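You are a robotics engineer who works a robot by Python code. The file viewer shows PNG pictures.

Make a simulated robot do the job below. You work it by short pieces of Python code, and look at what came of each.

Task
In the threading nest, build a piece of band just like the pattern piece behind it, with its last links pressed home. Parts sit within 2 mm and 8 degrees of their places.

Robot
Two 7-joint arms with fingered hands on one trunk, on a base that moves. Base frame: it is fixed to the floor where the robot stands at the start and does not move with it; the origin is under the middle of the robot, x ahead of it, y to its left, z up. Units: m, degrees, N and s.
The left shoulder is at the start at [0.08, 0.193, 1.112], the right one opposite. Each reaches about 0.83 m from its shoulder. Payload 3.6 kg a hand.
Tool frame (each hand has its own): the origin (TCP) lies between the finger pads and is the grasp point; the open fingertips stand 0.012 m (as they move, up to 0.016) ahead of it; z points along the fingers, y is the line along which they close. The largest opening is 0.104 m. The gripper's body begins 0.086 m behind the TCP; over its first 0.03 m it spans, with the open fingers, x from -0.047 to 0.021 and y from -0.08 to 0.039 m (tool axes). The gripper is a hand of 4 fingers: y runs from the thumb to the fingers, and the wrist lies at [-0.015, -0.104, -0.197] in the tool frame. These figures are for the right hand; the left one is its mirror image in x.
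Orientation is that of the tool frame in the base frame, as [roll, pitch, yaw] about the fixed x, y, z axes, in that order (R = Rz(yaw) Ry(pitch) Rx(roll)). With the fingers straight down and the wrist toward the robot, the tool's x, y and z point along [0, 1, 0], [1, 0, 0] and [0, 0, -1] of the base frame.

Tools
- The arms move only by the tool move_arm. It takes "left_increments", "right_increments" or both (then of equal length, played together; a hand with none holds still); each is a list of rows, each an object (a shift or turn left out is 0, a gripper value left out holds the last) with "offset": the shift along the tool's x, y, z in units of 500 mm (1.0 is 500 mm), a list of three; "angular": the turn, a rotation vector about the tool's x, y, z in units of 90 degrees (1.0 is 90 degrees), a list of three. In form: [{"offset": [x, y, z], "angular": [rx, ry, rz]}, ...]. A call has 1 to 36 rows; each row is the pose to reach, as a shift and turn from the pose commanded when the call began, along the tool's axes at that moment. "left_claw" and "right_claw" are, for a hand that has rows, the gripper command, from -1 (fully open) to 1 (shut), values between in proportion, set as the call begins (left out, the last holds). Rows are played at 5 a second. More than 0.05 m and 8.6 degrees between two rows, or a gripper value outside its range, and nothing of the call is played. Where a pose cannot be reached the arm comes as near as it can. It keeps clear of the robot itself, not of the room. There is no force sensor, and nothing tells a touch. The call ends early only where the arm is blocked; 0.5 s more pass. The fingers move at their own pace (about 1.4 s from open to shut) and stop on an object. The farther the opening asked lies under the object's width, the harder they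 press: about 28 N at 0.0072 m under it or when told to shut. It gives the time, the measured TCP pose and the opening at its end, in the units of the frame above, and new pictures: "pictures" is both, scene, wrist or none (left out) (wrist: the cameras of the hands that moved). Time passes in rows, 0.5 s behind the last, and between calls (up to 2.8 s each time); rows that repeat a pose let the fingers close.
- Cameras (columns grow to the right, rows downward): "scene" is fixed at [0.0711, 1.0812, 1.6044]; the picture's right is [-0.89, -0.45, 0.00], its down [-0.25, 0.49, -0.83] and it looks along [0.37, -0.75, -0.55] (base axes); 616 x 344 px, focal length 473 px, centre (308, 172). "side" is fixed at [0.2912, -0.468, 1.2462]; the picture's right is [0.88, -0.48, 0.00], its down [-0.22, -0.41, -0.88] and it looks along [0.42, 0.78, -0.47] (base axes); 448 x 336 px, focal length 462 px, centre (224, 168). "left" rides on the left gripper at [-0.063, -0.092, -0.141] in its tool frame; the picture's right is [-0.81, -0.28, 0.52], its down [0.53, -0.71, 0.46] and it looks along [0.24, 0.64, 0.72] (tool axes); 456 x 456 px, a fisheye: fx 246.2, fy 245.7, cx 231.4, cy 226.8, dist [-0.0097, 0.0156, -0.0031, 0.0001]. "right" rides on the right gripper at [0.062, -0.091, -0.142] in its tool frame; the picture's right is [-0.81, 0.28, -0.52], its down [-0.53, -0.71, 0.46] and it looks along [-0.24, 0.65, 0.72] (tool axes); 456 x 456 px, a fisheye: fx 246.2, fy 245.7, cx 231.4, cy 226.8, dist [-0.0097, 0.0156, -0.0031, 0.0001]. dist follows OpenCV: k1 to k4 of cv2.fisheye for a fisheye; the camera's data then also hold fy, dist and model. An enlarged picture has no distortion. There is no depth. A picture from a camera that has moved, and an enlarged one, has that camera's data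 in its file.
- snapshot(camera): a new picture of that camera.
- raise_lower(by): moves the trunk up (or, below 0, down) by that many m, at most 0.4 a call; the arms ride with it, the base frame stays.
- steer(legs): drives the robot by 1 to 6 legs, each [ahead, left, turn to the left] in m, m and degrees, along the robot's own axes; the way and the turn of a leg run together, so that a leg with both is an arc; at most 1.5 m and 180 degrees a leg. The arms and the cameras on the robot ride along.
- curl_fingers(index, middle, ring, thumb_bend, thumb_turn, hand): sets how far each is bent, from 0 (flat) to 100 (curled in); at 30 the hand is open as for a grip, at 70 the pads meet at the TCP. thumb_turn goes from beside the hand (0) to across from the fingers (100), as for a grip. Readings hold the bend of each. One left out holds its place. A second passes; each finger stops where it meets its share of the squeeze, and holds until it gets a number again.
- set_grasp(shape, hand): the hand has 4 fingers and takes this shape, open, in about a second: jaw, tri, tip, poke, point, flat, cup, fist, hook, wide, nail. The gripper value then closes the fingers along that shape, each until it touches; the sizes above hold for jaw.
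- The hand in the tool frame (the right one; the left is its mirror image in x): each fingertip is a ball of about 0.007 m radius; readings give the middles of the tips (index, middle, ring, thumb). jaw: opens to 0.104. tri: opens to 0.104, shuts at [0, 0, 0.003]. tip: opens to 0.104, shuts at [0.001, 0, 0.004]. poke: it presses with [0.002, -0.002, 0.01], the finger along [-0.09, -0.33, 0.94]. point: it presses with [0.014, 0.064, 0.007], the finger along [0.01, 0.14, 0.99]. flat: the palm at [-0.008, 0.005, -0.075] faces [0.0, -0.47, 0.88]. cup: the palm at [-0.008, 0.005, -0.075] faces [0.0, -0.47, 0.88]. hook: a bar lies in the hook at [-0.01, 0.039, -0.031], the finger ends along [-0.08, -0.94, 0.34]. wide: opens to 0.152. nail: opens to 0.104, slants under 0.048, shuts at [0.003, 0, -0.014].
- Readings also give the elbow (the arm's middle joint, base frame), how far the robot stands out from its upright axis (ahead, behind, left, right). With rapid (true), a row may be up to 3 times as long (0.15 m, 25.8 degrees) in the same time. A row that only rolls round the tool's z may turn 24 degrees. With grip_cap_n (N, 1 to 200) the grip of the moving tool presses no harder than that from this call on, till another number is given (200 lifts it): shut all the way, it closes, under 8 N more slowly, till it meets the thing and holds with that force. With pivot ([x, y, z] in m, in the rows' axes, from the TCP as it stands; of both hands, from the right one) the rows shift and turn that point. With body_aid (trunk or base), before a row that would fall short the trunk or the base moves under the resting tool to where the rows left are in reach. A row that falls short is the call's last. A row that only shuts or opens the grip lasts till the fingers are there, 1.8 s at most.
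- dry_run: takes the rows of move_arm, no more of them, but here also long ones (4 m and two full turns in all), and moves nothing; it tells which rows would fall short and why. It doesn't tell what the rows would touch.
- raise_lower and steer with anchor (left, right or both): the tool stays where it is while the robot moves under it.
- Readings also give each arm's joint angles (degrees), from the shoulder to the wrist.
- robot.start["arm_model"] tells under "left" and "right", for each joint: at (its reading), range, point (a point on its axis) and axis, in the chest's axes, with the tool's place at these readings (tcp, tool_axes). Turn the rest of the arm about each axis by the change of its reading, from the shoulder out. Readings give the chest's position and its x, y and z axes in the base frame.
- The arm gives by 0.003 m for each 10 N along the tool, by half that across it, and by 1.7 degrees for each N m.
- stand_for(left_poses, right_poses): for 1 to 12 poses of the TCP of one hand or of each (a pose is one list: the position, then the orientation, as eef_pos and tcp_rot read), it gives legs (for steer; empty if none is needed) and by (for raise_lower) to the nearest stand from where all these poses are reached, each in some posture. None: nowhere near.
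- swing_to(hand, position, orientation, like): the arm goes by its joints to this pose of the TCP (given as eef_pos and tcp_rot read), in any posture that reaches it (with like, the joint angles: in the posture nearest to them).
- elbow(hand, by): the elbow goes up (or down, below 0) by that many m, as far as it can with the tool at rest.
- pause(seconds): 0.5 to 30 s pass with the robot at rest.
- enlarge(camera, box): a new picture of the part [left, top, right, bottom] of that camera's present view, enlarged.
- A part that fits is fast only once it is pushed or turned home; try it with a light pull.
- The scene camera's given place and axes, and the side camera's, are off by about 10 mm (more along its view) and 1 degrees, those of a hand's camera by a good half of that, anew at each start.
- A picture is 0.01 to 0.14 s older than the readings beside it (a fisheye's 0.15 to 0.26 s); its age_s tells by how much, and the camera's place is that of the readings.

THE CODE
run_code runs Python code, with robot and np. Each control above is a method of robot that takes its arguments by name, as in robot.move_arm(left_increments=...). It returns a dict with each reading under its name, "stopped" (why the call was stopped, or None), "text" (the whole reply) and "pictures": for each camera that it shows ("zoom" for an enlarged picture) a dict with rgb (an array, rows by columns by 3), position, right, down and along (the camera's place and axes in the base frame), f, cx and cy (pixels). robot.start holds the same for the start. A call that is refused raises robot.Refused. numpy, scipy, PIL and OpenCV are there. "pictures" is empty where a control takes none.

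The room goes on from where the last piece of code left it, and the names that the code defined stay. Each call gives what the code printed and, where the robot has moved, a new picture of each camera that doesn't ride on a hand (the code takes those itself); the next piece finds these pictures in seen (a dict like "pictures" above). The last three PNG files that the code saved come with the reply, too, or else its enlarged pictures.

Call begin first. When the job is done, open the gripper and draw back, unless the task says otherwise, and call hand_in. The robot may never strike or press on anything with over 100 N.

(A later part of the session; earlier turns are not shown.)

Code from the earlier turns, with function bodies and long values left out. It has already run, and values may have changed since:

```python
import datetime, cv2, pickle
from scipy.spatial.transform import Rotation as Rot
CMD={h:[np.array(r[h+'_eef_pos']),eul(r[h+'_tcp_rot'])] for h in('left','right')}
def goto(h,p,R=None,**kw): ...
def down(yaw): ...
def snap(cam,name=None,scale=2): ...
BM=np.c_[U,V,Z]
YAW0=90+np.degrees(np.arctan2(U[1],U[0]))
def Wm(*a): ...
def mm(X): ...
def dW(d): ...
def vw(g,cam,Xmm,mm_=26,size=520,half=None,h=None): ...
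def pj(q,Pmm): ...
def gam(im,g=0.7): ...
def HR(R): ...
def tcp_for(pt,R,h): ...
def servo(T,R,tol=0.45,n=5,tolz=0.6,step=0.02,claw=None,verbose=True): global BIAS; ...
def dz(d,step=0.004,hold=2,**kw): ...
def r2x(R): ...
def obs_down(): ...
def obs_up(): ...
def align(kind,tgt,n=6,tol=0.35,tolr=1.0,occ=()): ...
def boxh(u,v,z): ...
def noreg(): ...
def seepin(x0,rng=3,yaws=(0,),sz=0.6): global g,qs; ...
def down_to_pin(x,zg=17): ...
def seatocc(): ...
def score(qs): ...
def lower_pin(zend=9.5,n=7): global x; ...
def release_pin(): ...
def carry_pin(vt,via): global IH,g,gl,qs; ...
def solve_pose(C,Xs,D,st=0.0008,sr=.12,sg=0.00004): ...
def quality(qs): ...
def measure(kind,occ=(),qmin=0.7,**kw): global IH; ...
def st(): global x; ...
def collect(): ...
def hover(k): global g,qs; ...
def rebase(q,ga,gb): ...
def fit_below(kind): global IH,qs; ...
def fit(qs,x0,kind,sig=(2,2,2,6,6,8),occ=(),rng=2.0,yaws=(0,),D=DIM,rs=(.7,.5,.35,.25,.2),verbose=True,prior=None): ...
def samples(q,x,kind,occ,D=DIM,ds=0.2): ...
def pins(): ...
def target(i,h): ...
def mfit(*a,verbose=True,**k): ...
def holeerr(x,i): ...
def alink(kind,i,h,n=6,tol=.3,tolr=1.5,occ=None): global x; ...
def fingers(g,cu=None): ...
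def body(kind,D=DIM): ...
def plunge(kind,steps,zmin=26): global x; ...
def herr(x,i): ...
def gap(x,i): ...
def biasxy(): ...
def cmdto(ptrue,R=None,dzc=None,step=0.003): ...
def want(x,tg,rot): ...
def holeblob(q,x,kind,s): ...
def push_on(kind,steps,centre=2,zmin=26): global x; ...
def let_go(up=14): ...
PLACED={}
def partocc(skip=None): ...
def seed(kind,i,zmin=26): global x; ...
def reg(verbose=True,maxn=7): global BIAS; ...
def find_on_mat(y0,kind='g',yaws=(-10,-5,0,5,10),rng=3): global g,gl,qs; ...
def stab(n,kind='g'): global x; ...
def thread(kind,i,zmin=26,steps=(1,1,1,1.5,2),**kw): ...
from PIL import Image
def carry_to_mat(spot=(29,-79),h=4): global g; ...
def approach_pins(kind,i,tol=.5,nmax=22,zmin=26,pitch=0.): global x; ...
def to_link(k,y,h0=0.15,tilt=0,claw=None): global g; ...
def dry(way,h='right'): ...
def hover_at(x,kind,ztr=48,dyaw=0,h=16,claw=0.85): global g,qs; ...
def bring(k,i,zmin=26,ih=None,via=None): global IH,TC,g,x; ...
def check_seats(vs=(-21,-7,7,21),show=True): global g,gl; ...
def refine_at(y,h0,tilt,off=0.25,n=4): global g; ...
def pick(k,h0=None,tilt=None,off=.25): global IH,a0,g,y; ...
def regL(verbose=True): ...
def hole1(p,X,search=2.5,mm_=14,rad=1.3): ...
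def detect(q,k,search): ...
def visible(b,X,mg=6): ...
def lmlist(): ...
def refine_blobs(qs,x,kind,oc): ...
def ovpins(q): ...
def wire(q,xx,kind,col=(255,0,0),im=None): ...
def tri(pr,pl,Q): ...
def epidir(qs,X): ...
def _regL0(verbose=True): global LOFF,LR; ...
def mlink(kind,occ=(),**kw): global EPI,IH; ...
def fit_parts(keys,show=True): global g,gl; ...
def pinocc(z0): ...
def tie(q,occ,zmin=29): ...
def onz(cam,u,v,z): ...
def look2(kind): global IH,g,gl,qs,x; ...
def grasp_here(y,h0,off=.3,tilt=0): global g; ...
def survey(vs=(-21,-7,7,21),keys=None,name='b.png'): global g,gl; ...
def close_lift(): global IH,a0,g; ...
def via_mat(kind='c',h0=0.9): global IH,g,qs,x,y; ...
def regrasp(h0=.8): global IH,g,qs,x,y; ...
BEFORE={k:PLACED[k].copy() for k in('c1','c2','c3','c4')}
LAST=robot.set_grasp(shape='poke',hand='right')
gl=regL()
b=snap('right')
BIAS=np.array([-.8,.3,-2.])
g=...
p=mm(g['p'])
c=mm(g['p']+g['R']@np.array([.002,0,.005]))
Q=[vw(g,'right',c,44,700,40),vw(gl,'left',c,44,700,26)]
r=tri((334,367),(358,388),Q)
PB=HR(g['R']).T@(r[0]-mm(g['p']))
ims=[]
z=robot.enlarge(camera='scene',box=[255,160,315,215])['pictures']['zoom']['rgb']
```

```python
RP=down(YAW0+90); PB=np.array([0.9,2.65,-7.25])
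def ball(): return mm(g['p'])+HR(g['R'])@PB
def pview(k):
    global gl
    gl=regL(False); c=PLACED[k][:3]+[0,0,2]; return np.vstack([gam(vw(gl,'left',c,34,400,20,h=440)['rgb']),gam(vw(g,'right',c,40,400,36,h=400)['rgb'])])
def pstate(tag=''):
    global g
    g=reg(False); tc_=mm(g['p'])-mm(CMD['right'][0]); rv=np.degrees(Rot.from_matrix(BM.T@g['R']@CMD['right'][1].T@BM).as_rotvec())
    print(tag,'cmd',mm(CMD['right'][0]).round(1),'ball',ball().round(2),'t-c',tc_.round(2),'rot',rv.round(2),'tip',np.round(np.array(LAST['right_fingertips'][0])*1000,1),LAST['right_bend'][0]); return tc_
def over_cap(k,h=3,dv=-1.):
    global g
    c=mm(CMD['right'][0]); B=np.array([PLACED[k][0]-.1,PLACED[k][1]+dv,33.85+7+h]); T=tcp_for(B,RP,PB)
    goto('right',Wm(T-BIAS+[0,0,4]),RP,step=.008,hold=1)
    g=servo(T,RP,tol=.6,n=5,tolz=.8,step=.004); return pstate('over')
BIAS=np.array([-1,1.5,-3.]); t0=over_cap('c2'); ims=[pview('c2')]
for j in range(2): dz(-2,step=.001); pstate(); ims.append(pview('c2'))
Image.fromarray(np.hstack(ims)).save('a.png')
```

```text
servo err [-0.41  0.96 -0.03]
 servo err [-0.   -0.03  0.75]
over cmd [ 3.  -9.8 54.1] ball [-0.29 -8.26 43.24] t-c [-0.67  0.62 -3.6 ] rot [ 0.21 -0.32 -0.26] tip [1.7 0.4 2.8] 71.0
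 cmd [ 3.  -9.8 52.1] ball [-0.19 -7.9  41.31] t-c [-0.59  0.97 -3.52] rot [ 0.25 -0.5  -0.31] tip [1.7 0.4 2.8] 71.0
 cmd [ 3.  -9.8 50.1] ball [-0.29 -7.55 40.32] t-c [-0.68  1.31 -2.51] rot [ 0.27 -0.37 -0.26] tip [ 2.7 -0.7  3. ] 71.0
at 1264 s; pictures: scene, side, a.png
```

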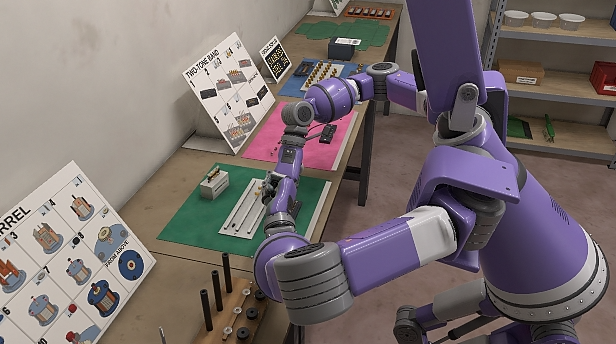

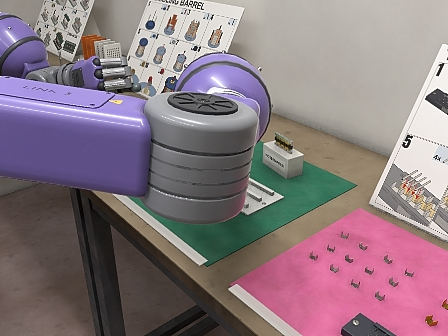

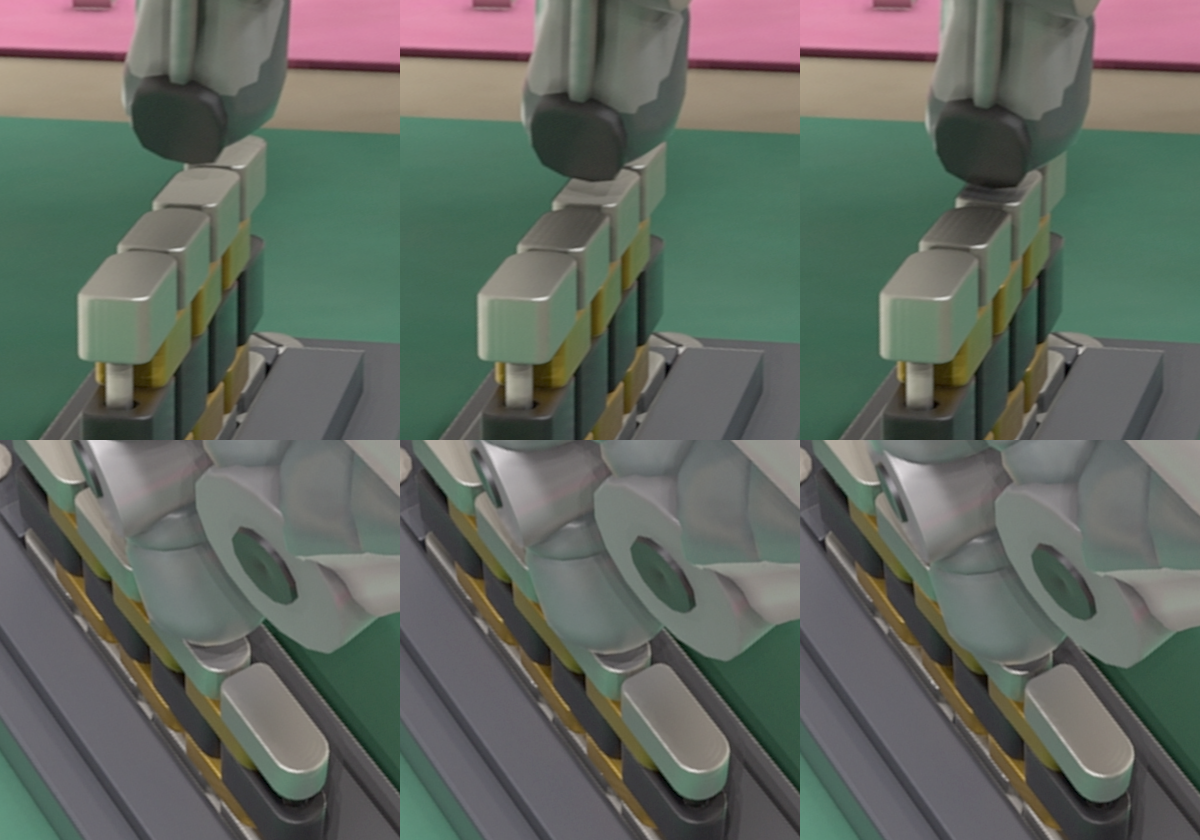

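```python
ims=[]
for j in range(3):
    dz(-1.5,step=.001); t=pstate(); ims.append(pview('c2')); print('  ~%.0f N'%((t[2]-t0[2])/.3))
    if abs(ball()[0]+.3)>1.3: break
Image.fromarray(np.hstack(ims)).save('a.png')
```

```text
cmd [ 3.  -9.8 48.6] ball [ 0.03 -7.65 41.56] t-c [-0.34  1.21  0.21] rot [ 0.35 -0.21 -0.16] tip [ 2.  -0.1  3.2] 71.0
  ~13 N
 cmd [ 3.  -9.8 47.1] ball [-0.13 -6.93 41.22] t-c [-0.51  1.93  1.38] rot [ 0.37 -0.33 -0.24] tip [ 0.7 -0.9  3.1] 71.0
  ~17 N
 cmd [ 3.  -9.8 45.6] ball [ 0.1  -6.38 39.87] t-c [-0.29  2.53  1.54] rot [-0.16 -0.36 -0.36] tip [2.3 0.3 3. ] 71.0
  ~17 N
at 1272 s; pictures: scene, side, a.png
```

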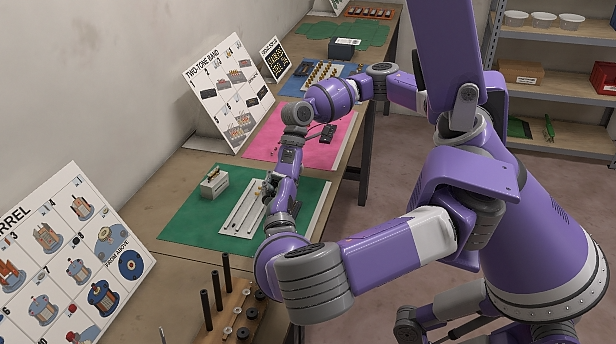

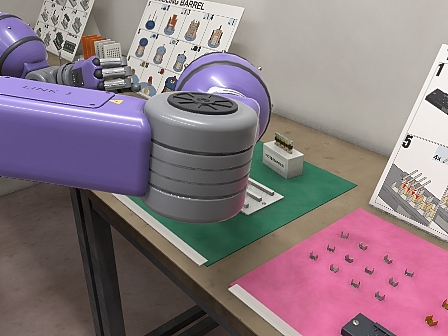

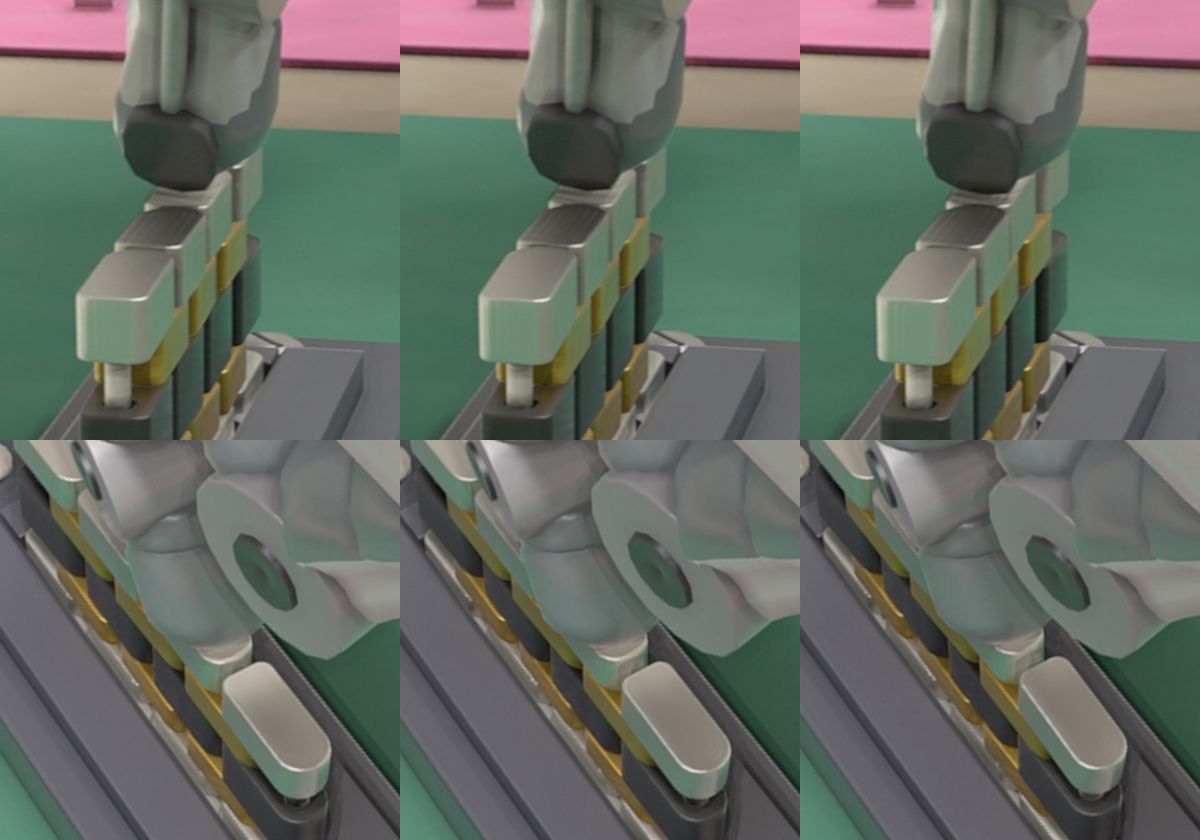

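```python
dz(8,step=.002); goto('right',Wm(20,-30,70),RP,step=.012,hold=3); BIAS=np.array([-.8,1,-3.3])
fit_parts(['c1','c2','c3','c4'])
for k in BEFORE: print(k,(PLACED[k]-BEFORE[k]).round(2))
Q=[vw(g,'right',(0,0,22),66,1000,52,h=800),vw(gl,'left',(0,0,22),34,600,24,h=800)]; Image.fromarray(np.hstack([gam(q['rgb']) for q in Q])).save('b.png')
```

```text
c1 [ -0.17 -20.68  28.89   0.64   0.9   -0.98] [(175, 180), (85, 86)]
c2 [-0.16 -6.61 29.33 -0.04  1.28 -0.63] [(148, 154), (73, 90)]
c3 [-0.07  7.46 28.9  -0.5   2.15 -0.57] [(127, 147), (75, 89)]
c4 [-0.33 21.15 28.93 -1.36  0.97 -0.47] [(136, 144), (138, 140)]
c1 [ 0.04  0.22  0.08  0.35 -1.85 -0.57]
c2 [ 0.03  0.67  0.49  0.11 -0.56 -0.28]
c3 [ 0.17  0.31  0.03 -0.18  1.11 -0.55]
c4 [-0.04  0.09  0.06 -0.12 -0.2  -0.14]
at 1276 s; pictures: scene, side, a.png, b.png
```

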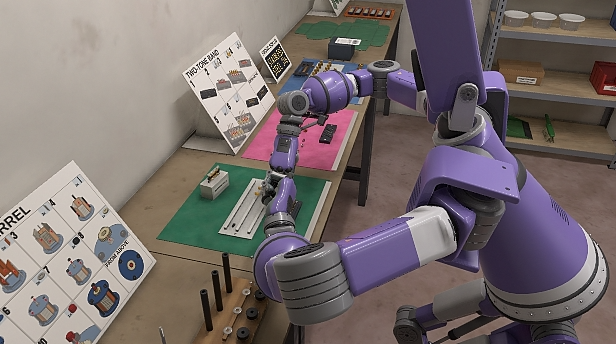

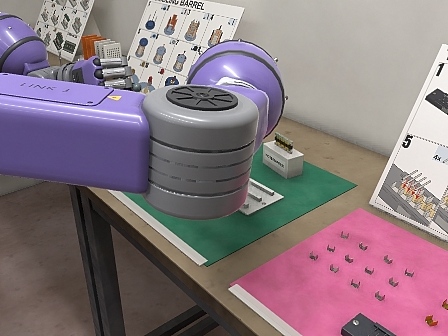

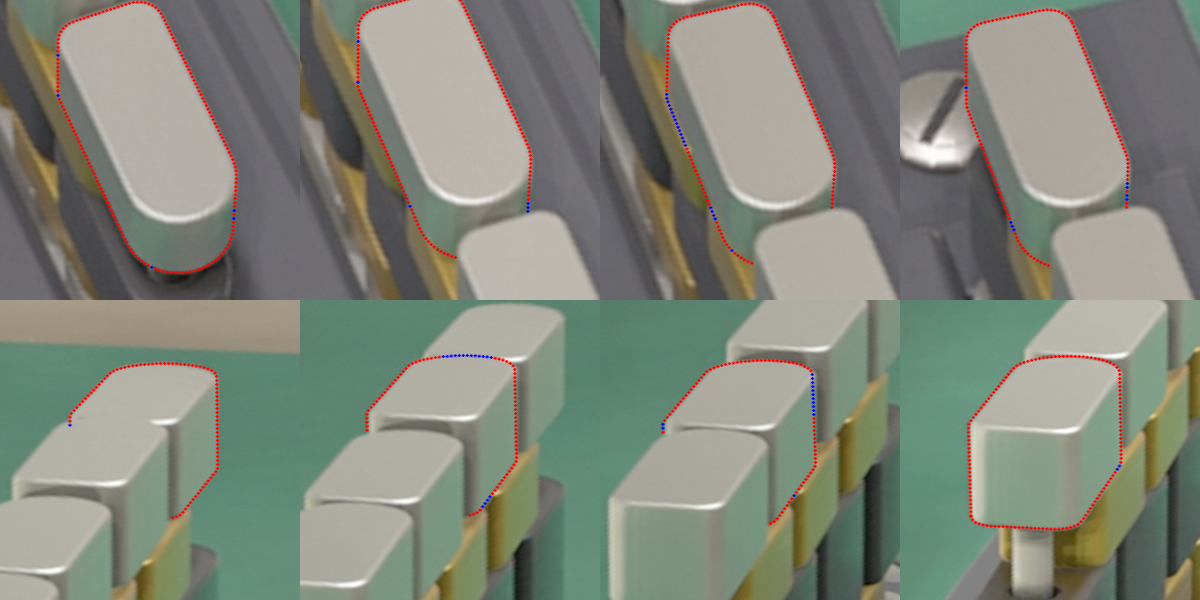

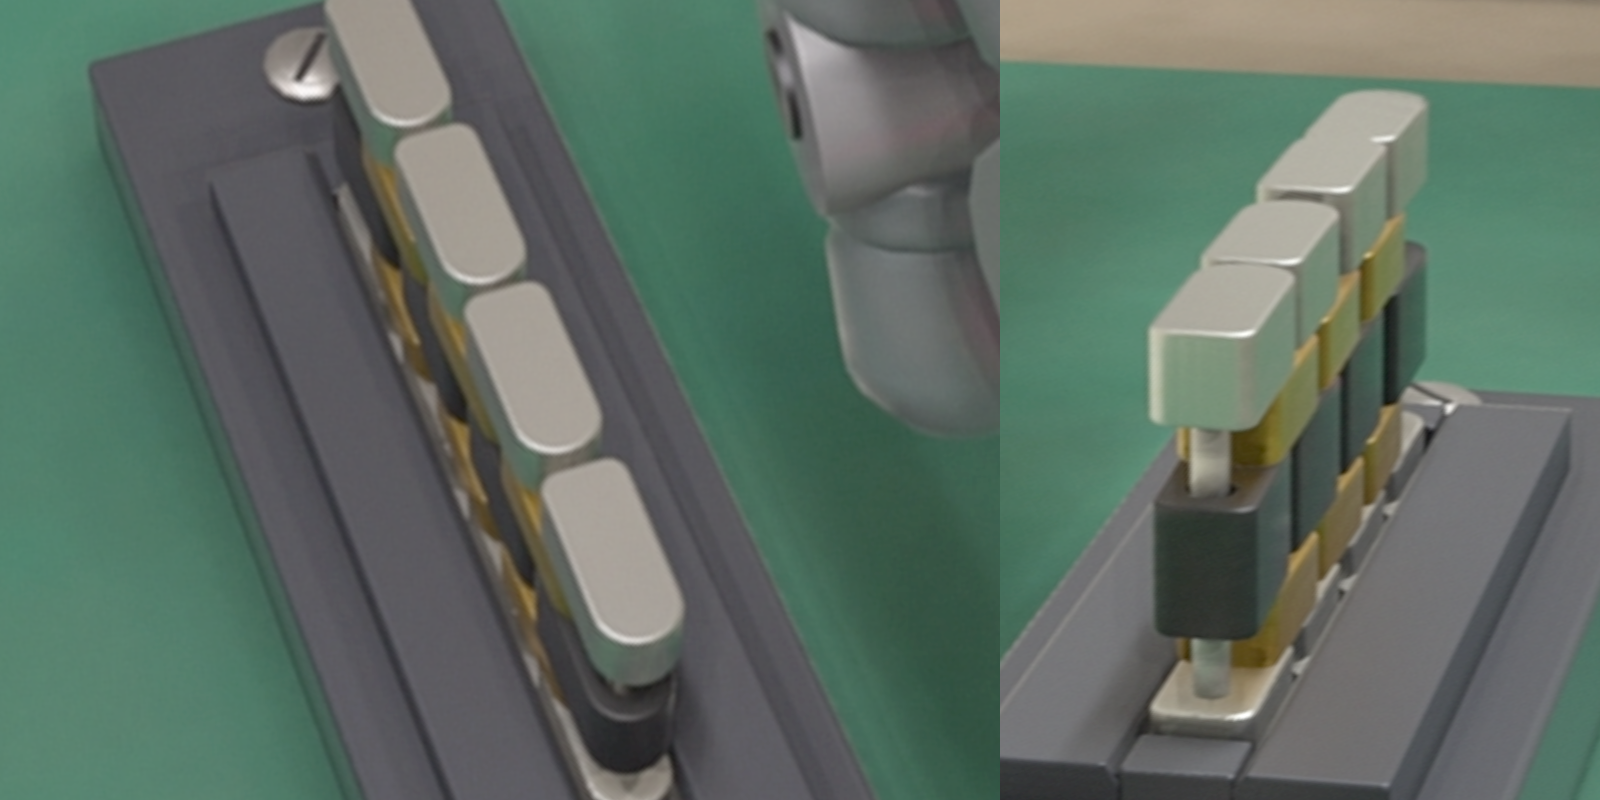

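```python
def press(k,dv=-1.,over=6.):
    global g
    t0=over_cap(k,3,dv); ims=[pview(k)]; gap_=ball()[2]-40.85; n=4; todo=gap_+over
    for j,d in enumerate([gap_+1]+[(over-1)/3]*3):
        goto('right',CMD['right'][0]+dW([0,0,-d] if j==0 else [-.12,-.25,-d]),step=.001,hold=2); t=pstate(); print('  ~%.0f N'%((t[2]-t0[2])/.3)); ims.append(pview(k))
        if abs(ball()[0]-PLACED[k][0])>1.6: print('off centre'); break
    dz(todo,step=.002); goto('right',Wm(20,-30,70),RP,step=.012,hold=3); BIAS[:]=[-.8,1,-3.3]
    Image.fromarray(np.hstack(ims[:5])[:,:1990]).save('b.png')
    fit_parts(['c1','c2','c3','c4'])
press('c3')
```

```text
servo err [-0.83 -0.39  0.04]
 servo err [ 0.18 -0.14  0.54]
over cmd [ 2.7  4.2 54.2] ball [-0.31  6.57 43.35] t-c [-0.43  1.52 -3.57] rot [-0.17 -0.25 -0.28] tip [ 2.2 -0.2  3.1] 71.0
 cmd [ 2.7  4.2 50.7] ball [-0.44  6.54 40.59] t-c [-0.56  1.49 -2.84] rot [-0.17 -0.27 -0.28] tip [ 2.2 -0.2  3.1] 71.0
  ~2 N
 cmd [ 2.6  3.9 49. ] ball [-0.49  6.86 40.38] t-c [-0.48  2.07 -1.38] rot [-0.15 -0.22 -0.23] tip [2.7 0.  3.4] 71.0
  ~7 N
 cmd [ 2.5  3.7 47.4] ball [-0.41  6.35 39.83] t-c [-0.28  1.78 -0.27] rot [ 0.01 -0.21 -0.23] tip [ 2.4 -1.1  2.6] 71.0
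  ~11 N
 cmd [ 2.4  3.4 45.7] ball [-0.48  6.49 40.35] t-c [-0.24  2.16  1.92] rot [ 0.09 -0.32 -0.26] tip [1.8 1.  3.4] 71.0
  ~18 N
c1 [ -0.24 -20.66  28.81  -0.13   1.2   -1.36] [(157, 179), (74, 85)]
c2 [-0.11 -6.46 29.21 -0.11  1.89 -0.33] [(148, 154), (40, 90)]
c3 [-0.18  7.31 29.36 -1.5   4.42 -1.55] [(114, 146), (73, 93)]
c4 [ 0.09 21.19 28.96 -0.81  1.37 -0.49] [(134, 141), (95, 139)]
at 1287 s; pictures: scene, side, b.png, a.png
```

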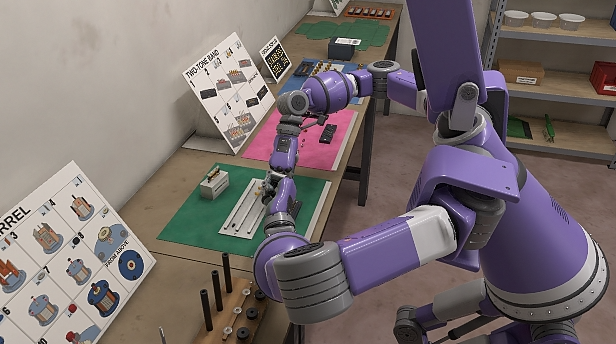

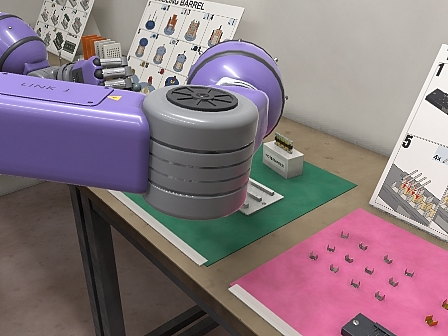

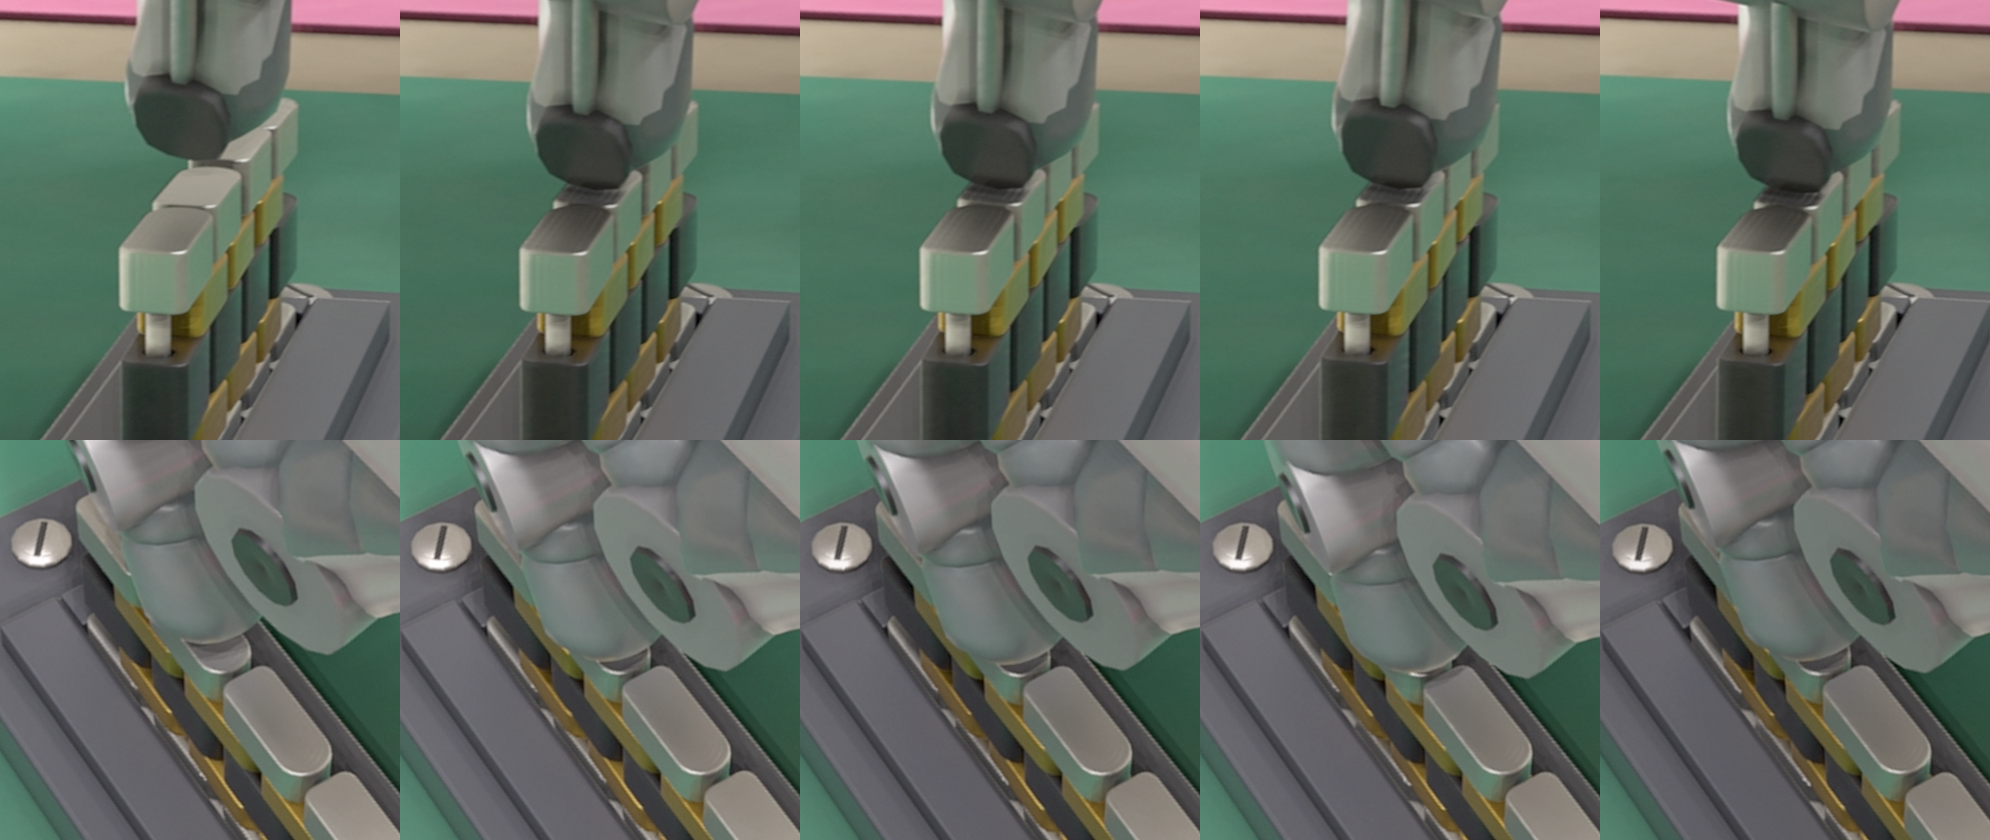

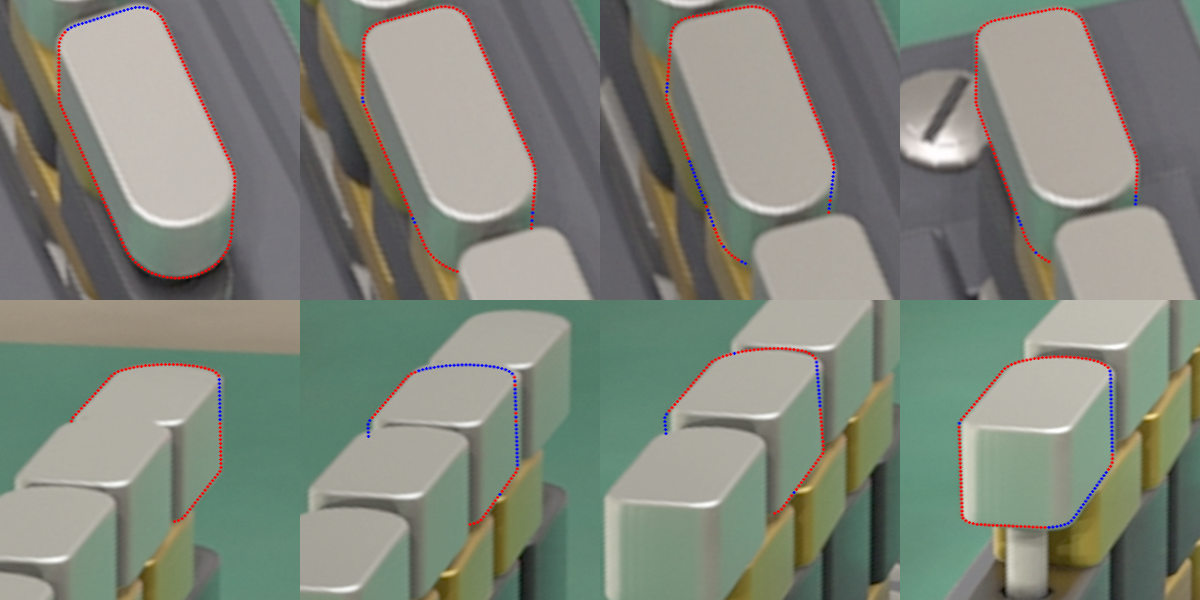

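```python
press('c1',dv=0.3)
```

```text
servo err [-0.23 -0.63  0.66]
 servo err [-0.    0.43  0.24]
over cmd [  2.7 -23.   54.6] ball [ -0.33 -20.83  43.69] t-c [-0.44  1.27 -3.66] rot [-0.16 -0.29 -0.34] tip [3.  0.4 3.4] 71.0
 cmd [  2.7 -23.   50.8] ball [ -0.23 -20.84  40.15] t-c [-0.35  1.26 -3.35] rot [-0.17 -0.3  -0.37] tip [ 2.4 -1.3  2.9] 71.0
  ~1 N
 cmd [  2.6 -23.2  49.1] ball [ -0.15 -21.28  40.24] t-c [-0.13  1.07 -1.6 ] rot [-0.07 -0.2  -0.3 ] tip [ 2.8 -0.1  3.2] 71.0
  ~7 N
 cmd [  2.5 -23.5  47.4] ball [ -0.28 -20.7   40.69] t-c [-0.15  1.88  0.52] rot [ 0.   -0.23 -0.32] tip [ 2.8 -0.1  3.2] 71.0
  ~14 N
 cmd [  2.4 -23.7  45.8] ball [ -0.65 -20.82  40.59] t-c [-0.38  2.01  2.07] rot [-0.03 -0.1  -0.3 ] tip [ 2.8 -0.1  3.2] 71.0
  ~19 N
c1 [  0.02 -20.8   29.32  -0.17   1.21  -0.51] [(163, 180), (87, 87)]
c2 [-0.13 -6.57 29.36 -0.09  1.63 -0.09] [(151, 154), (64, 88)]
c3 [-0.16  7.31 29.39 -1.36  3.85 -1.4 ] [(127, 147), (79, 94)]
c4 [ 0.07 21.26 28.96 -0.89  1.59 -0.44] [(139, 142), (71, 139)]
at 1298 s; pictures: scene, side, b.png, a.png
```

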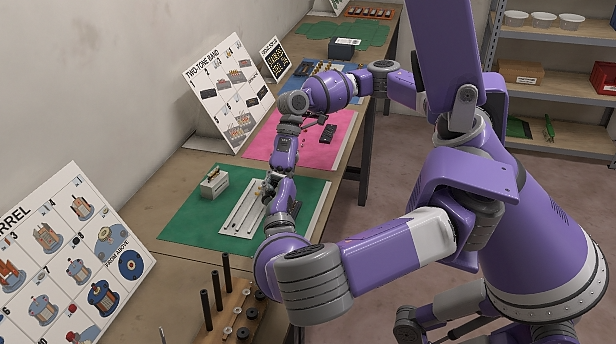

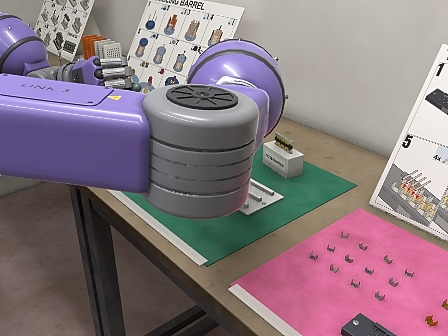

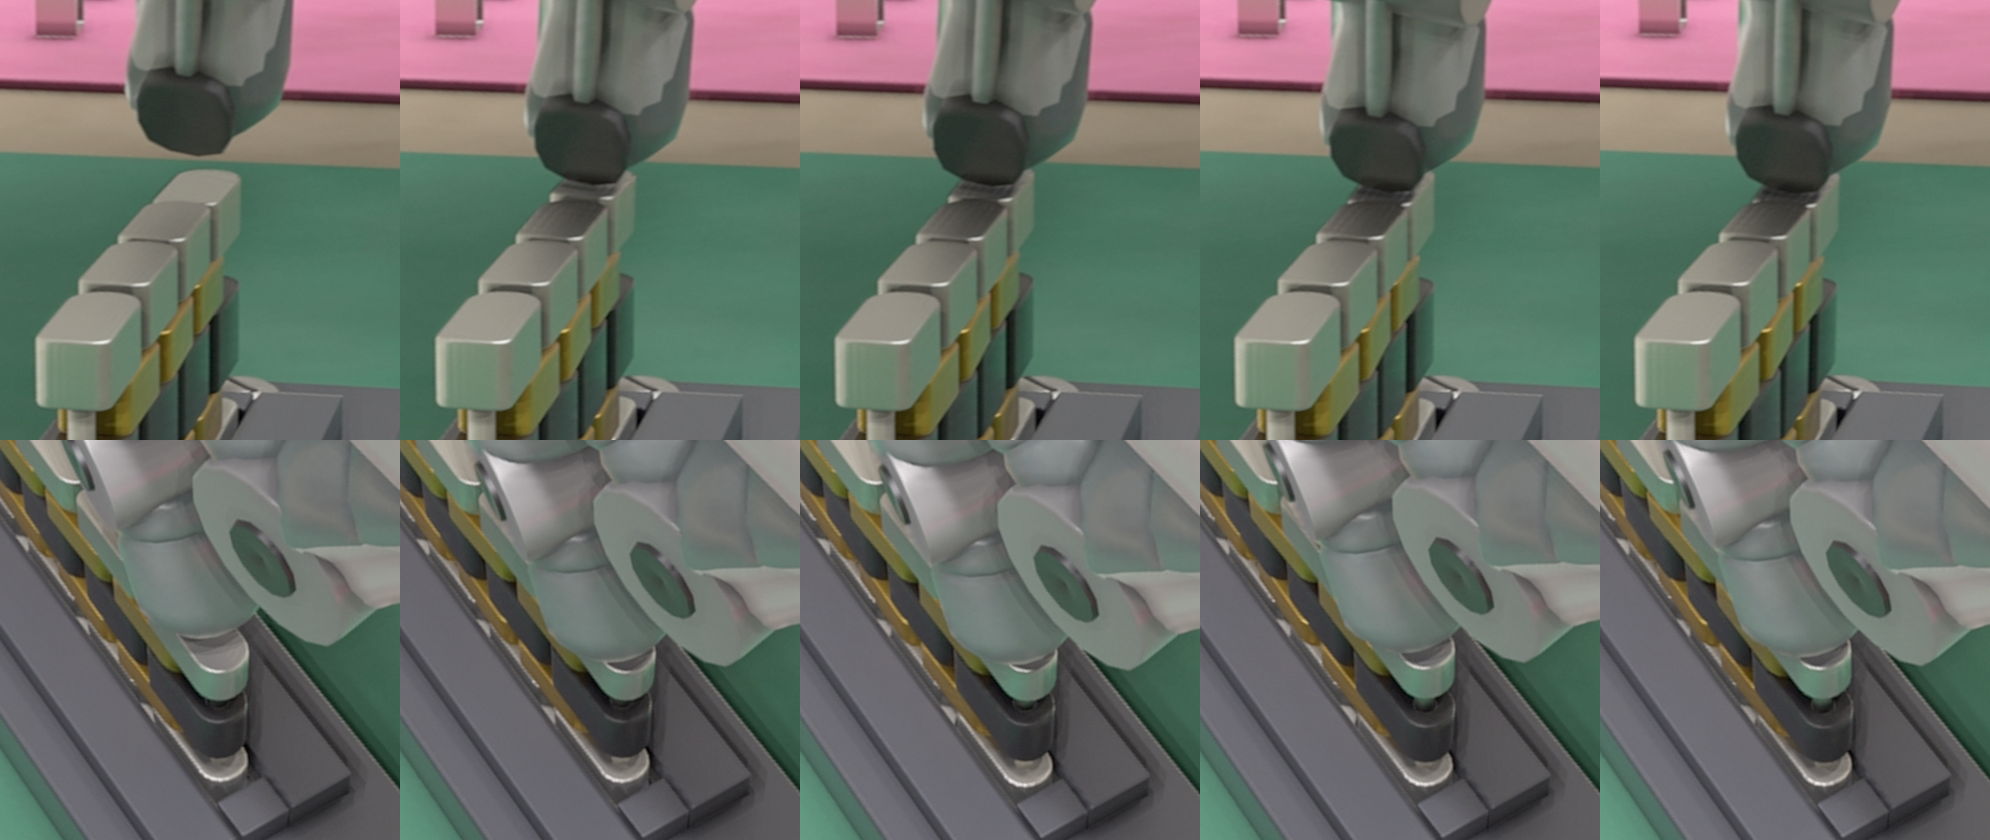

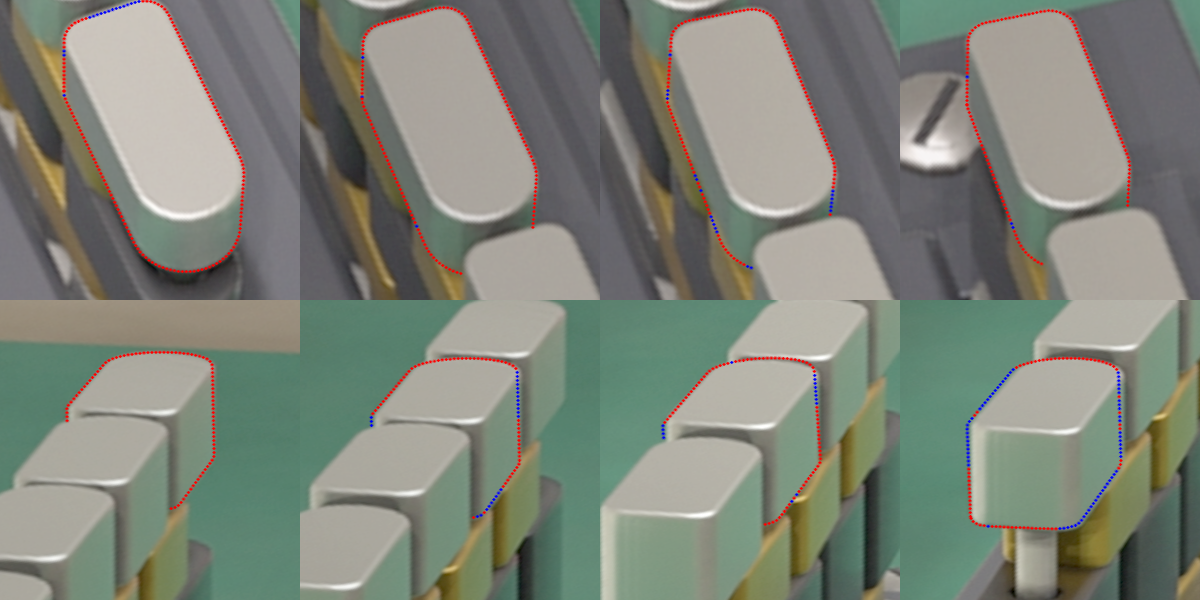

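```python
press('c4',dv=-2.0)
```

```text
servo err [-0.37  0.29  0.3 ]
over cmd [ 3.5 17.4 53.5] ball [ 0.33 18.95 43.58] t-c [-0.56  0.66 -2.69] rot [-0.2  -0.11 -0.24] tip [2.2 0.6 3.6] 71.0
 cmd [ 3.5 17.4 49.8] ball [ 0.35 19.43 40.57] t-c [-0.53  1.13 -1.97] rot [-0.1  -0.06 -0.2 ] tip [ 2.5 -1.   2.1] 71.0
  ~2 N
 cmd [ 3.4 17.2 48.1] ball [ 0.44 19.02 39.7 ] t-c [-0.36  0.96 -1.17] rot [-0.06 -0.35 -0.25] tip [ 1.9 -0.6  3.3] 71.0
  ~5 N
 cmd [ 3.3 16.9 46.5] ball [ 0.36 19.02 39.95] t-c [-0.3   1.2   0.74] rot [-0.02 -0.19 -0.22] tip [ 1.4 -0.7  2.9] 71.0
  ~11 N
 cmd [ 3.2 16.7 44.8] ball [ 0.09 19.   40.28] t-c [-0.47  1.41  2.75] rot [ 0.11 -0.37 -0.26] tip [ 2.2 -0.2  3.1] 71.0
  ~18 N
c1 [ -0.1  -20.81  29.42   0.06   1.17  -0.44] [(175, 179), (88, 88)]
c2 [-0.18 -6.74 29.41 -0.2   2.3   0.37] [(145, 152), (80, 88)]
c3 [-0.16  7.05 29.45 -1.18  4.43 -1.07] [(118, 145), (74, 95)]
c4 [ 0.03 21.07 29.   -0.59  1.4  -1.68] [(138, 143), (88, 140)]
at 1310 s; pictures: scene, side, b.png, a.png
```

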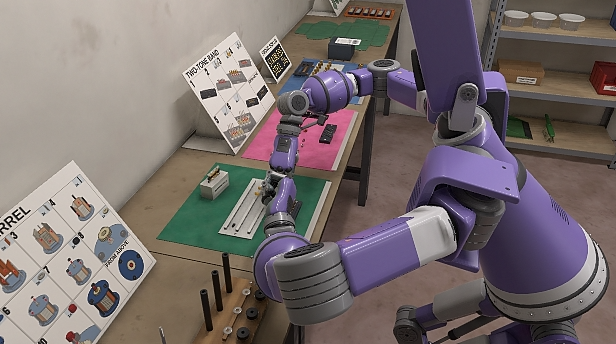

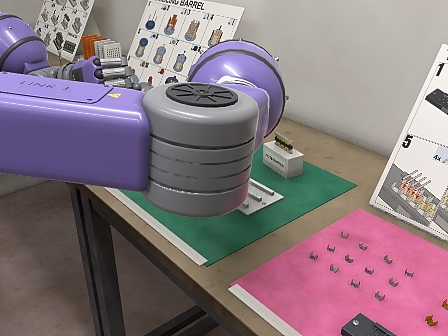

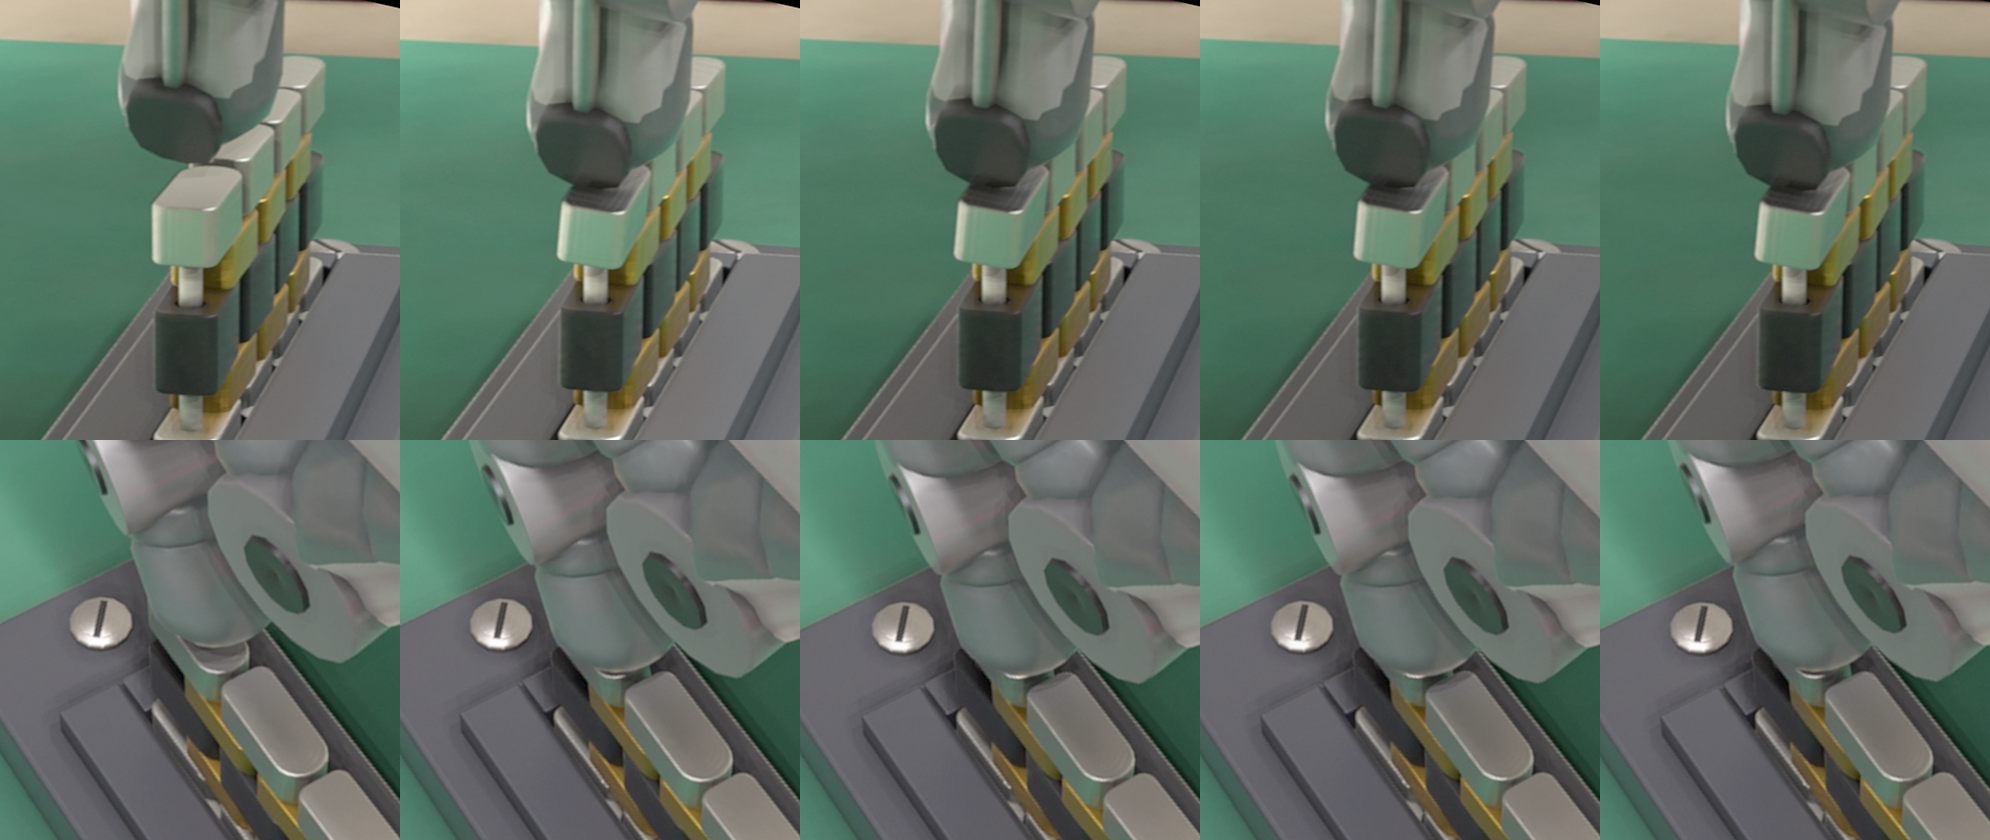

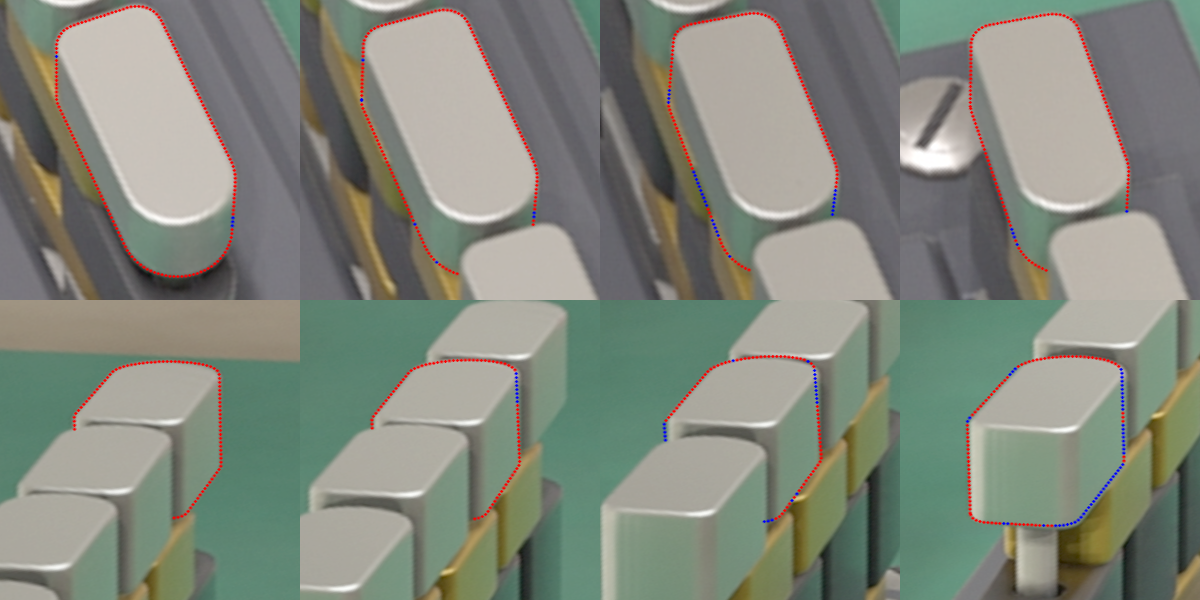

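```python
robot.pause(seconds=.5); fit_parts(['c4'],False)
def over_cap(k,h=3,dv=-1.,du=-.1):
    global g
    B=np.array([PLACED[k][0]+du,PLACED[k][1]+dv,33.85+7+h]); T=tcp_for(B,RP,PB)
    goto('right',Wm(T-BIAS+[0,0,4]),RP,step=.008,hold=1)
    g=servo(T,RP,tol=.45,n=6,tolz=.8,step=.004); return pstate('over')
t0=over_cap('c4',2.2,-1.0,.6); ims=[pview('c4')]; gap_=ball()[2]-40.85
dz(-gap_-.6,step=.001); pstate(); ims.append(pview('c4'))
Image.fromarray(np.hstack([gam(vw(gl,'left',PLACED['c4'][:3]+[0,0,3],20,700,14)['rgb']),cv2.resize(np.hstack(ims),None,fx=700/840,fy=700/840)])).save('a.png')
```

```text
c4 [ 0.03 21.09 28.92 -0.39  1.36 -1.54] [(137, 142), (72, 140)]
 servo err [-0.28  0.57 -0.21]
 servo err [-0.08 -0.41 -0.35]
over cmd [ 3.7 19.4 53.5] ball [ 0.79 20.52 43.34] t-c [-0.21  0.28 -2.91] rot [-0.12  0.01 -0.18] tip [3.  0.2 3.7] 71.0
 cmd [ 3.7 19.4 50.4] ball [ 0.49 20.86 40.39] t-c [-0.52  0.61 -2.77] rot [-0.13 -0.02 -0.2 ] tip [ 2.7 -1.6  2.8] 71.0
at 1315 s; pictures: scene, side, a.png
```

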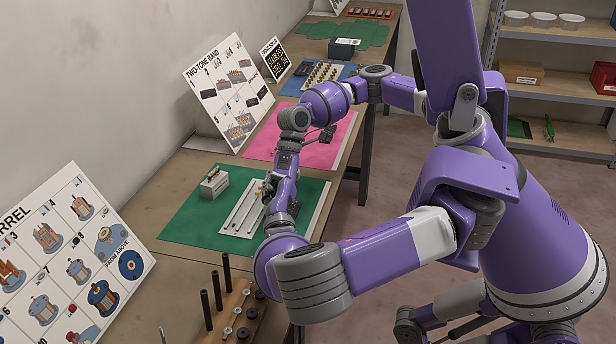

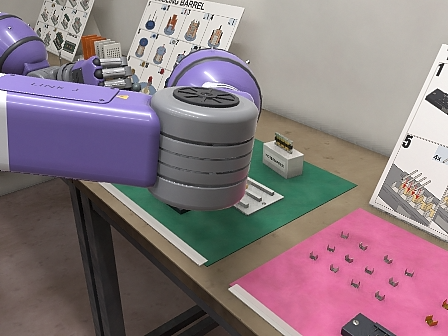

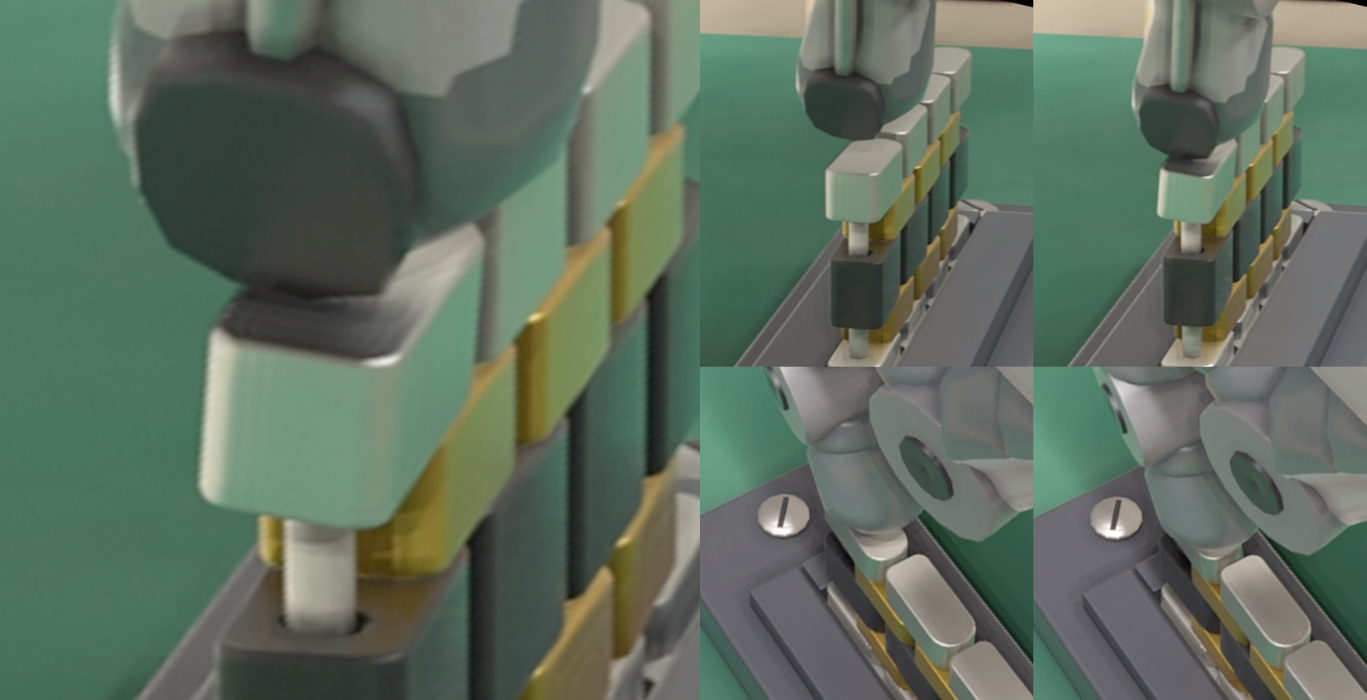

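```python
q=vw(gl,'left',PLACED['c4'][:3]+[0,0,3],20,700,14); bl0=ball()
for px in((375,293),(310,297),(255,287)):
    print(px,[ (onz(q,*px,z)-bl0).round(1) for z in(33.6,33.9)])
dz(5,step=.002); g=reg(False); gl=regL(False); c=ball()-[0,0,5]
sd=robot.enlarge(camera='side',box=[150,170,190,200])['pictures']['zoom']['rgb']
Image.fromarray(np.hstack([gam(vw(gl,'left',c,22,640,14)['rgb']),gam(vw(g,'right',c,22,640,22)['rgb'])])).save('a.png'); print(ball())
```

```text
(375, 293) [array([-1.2,  0. , -6.8]), array([-1.4,  1. , -6.5])]
(310, 297) [array([ 0.6,  0.8, -6.8]), array([ 0.3,  1.8, -6.5])]
(255, 287) [array([ 2.3,  0.1, -6.8]), array([ 2.1,  1.2, -6.5])]
[ 1.14   20.0645 44.6923]
at 1317 s; pictures: scene, side, a.png
```

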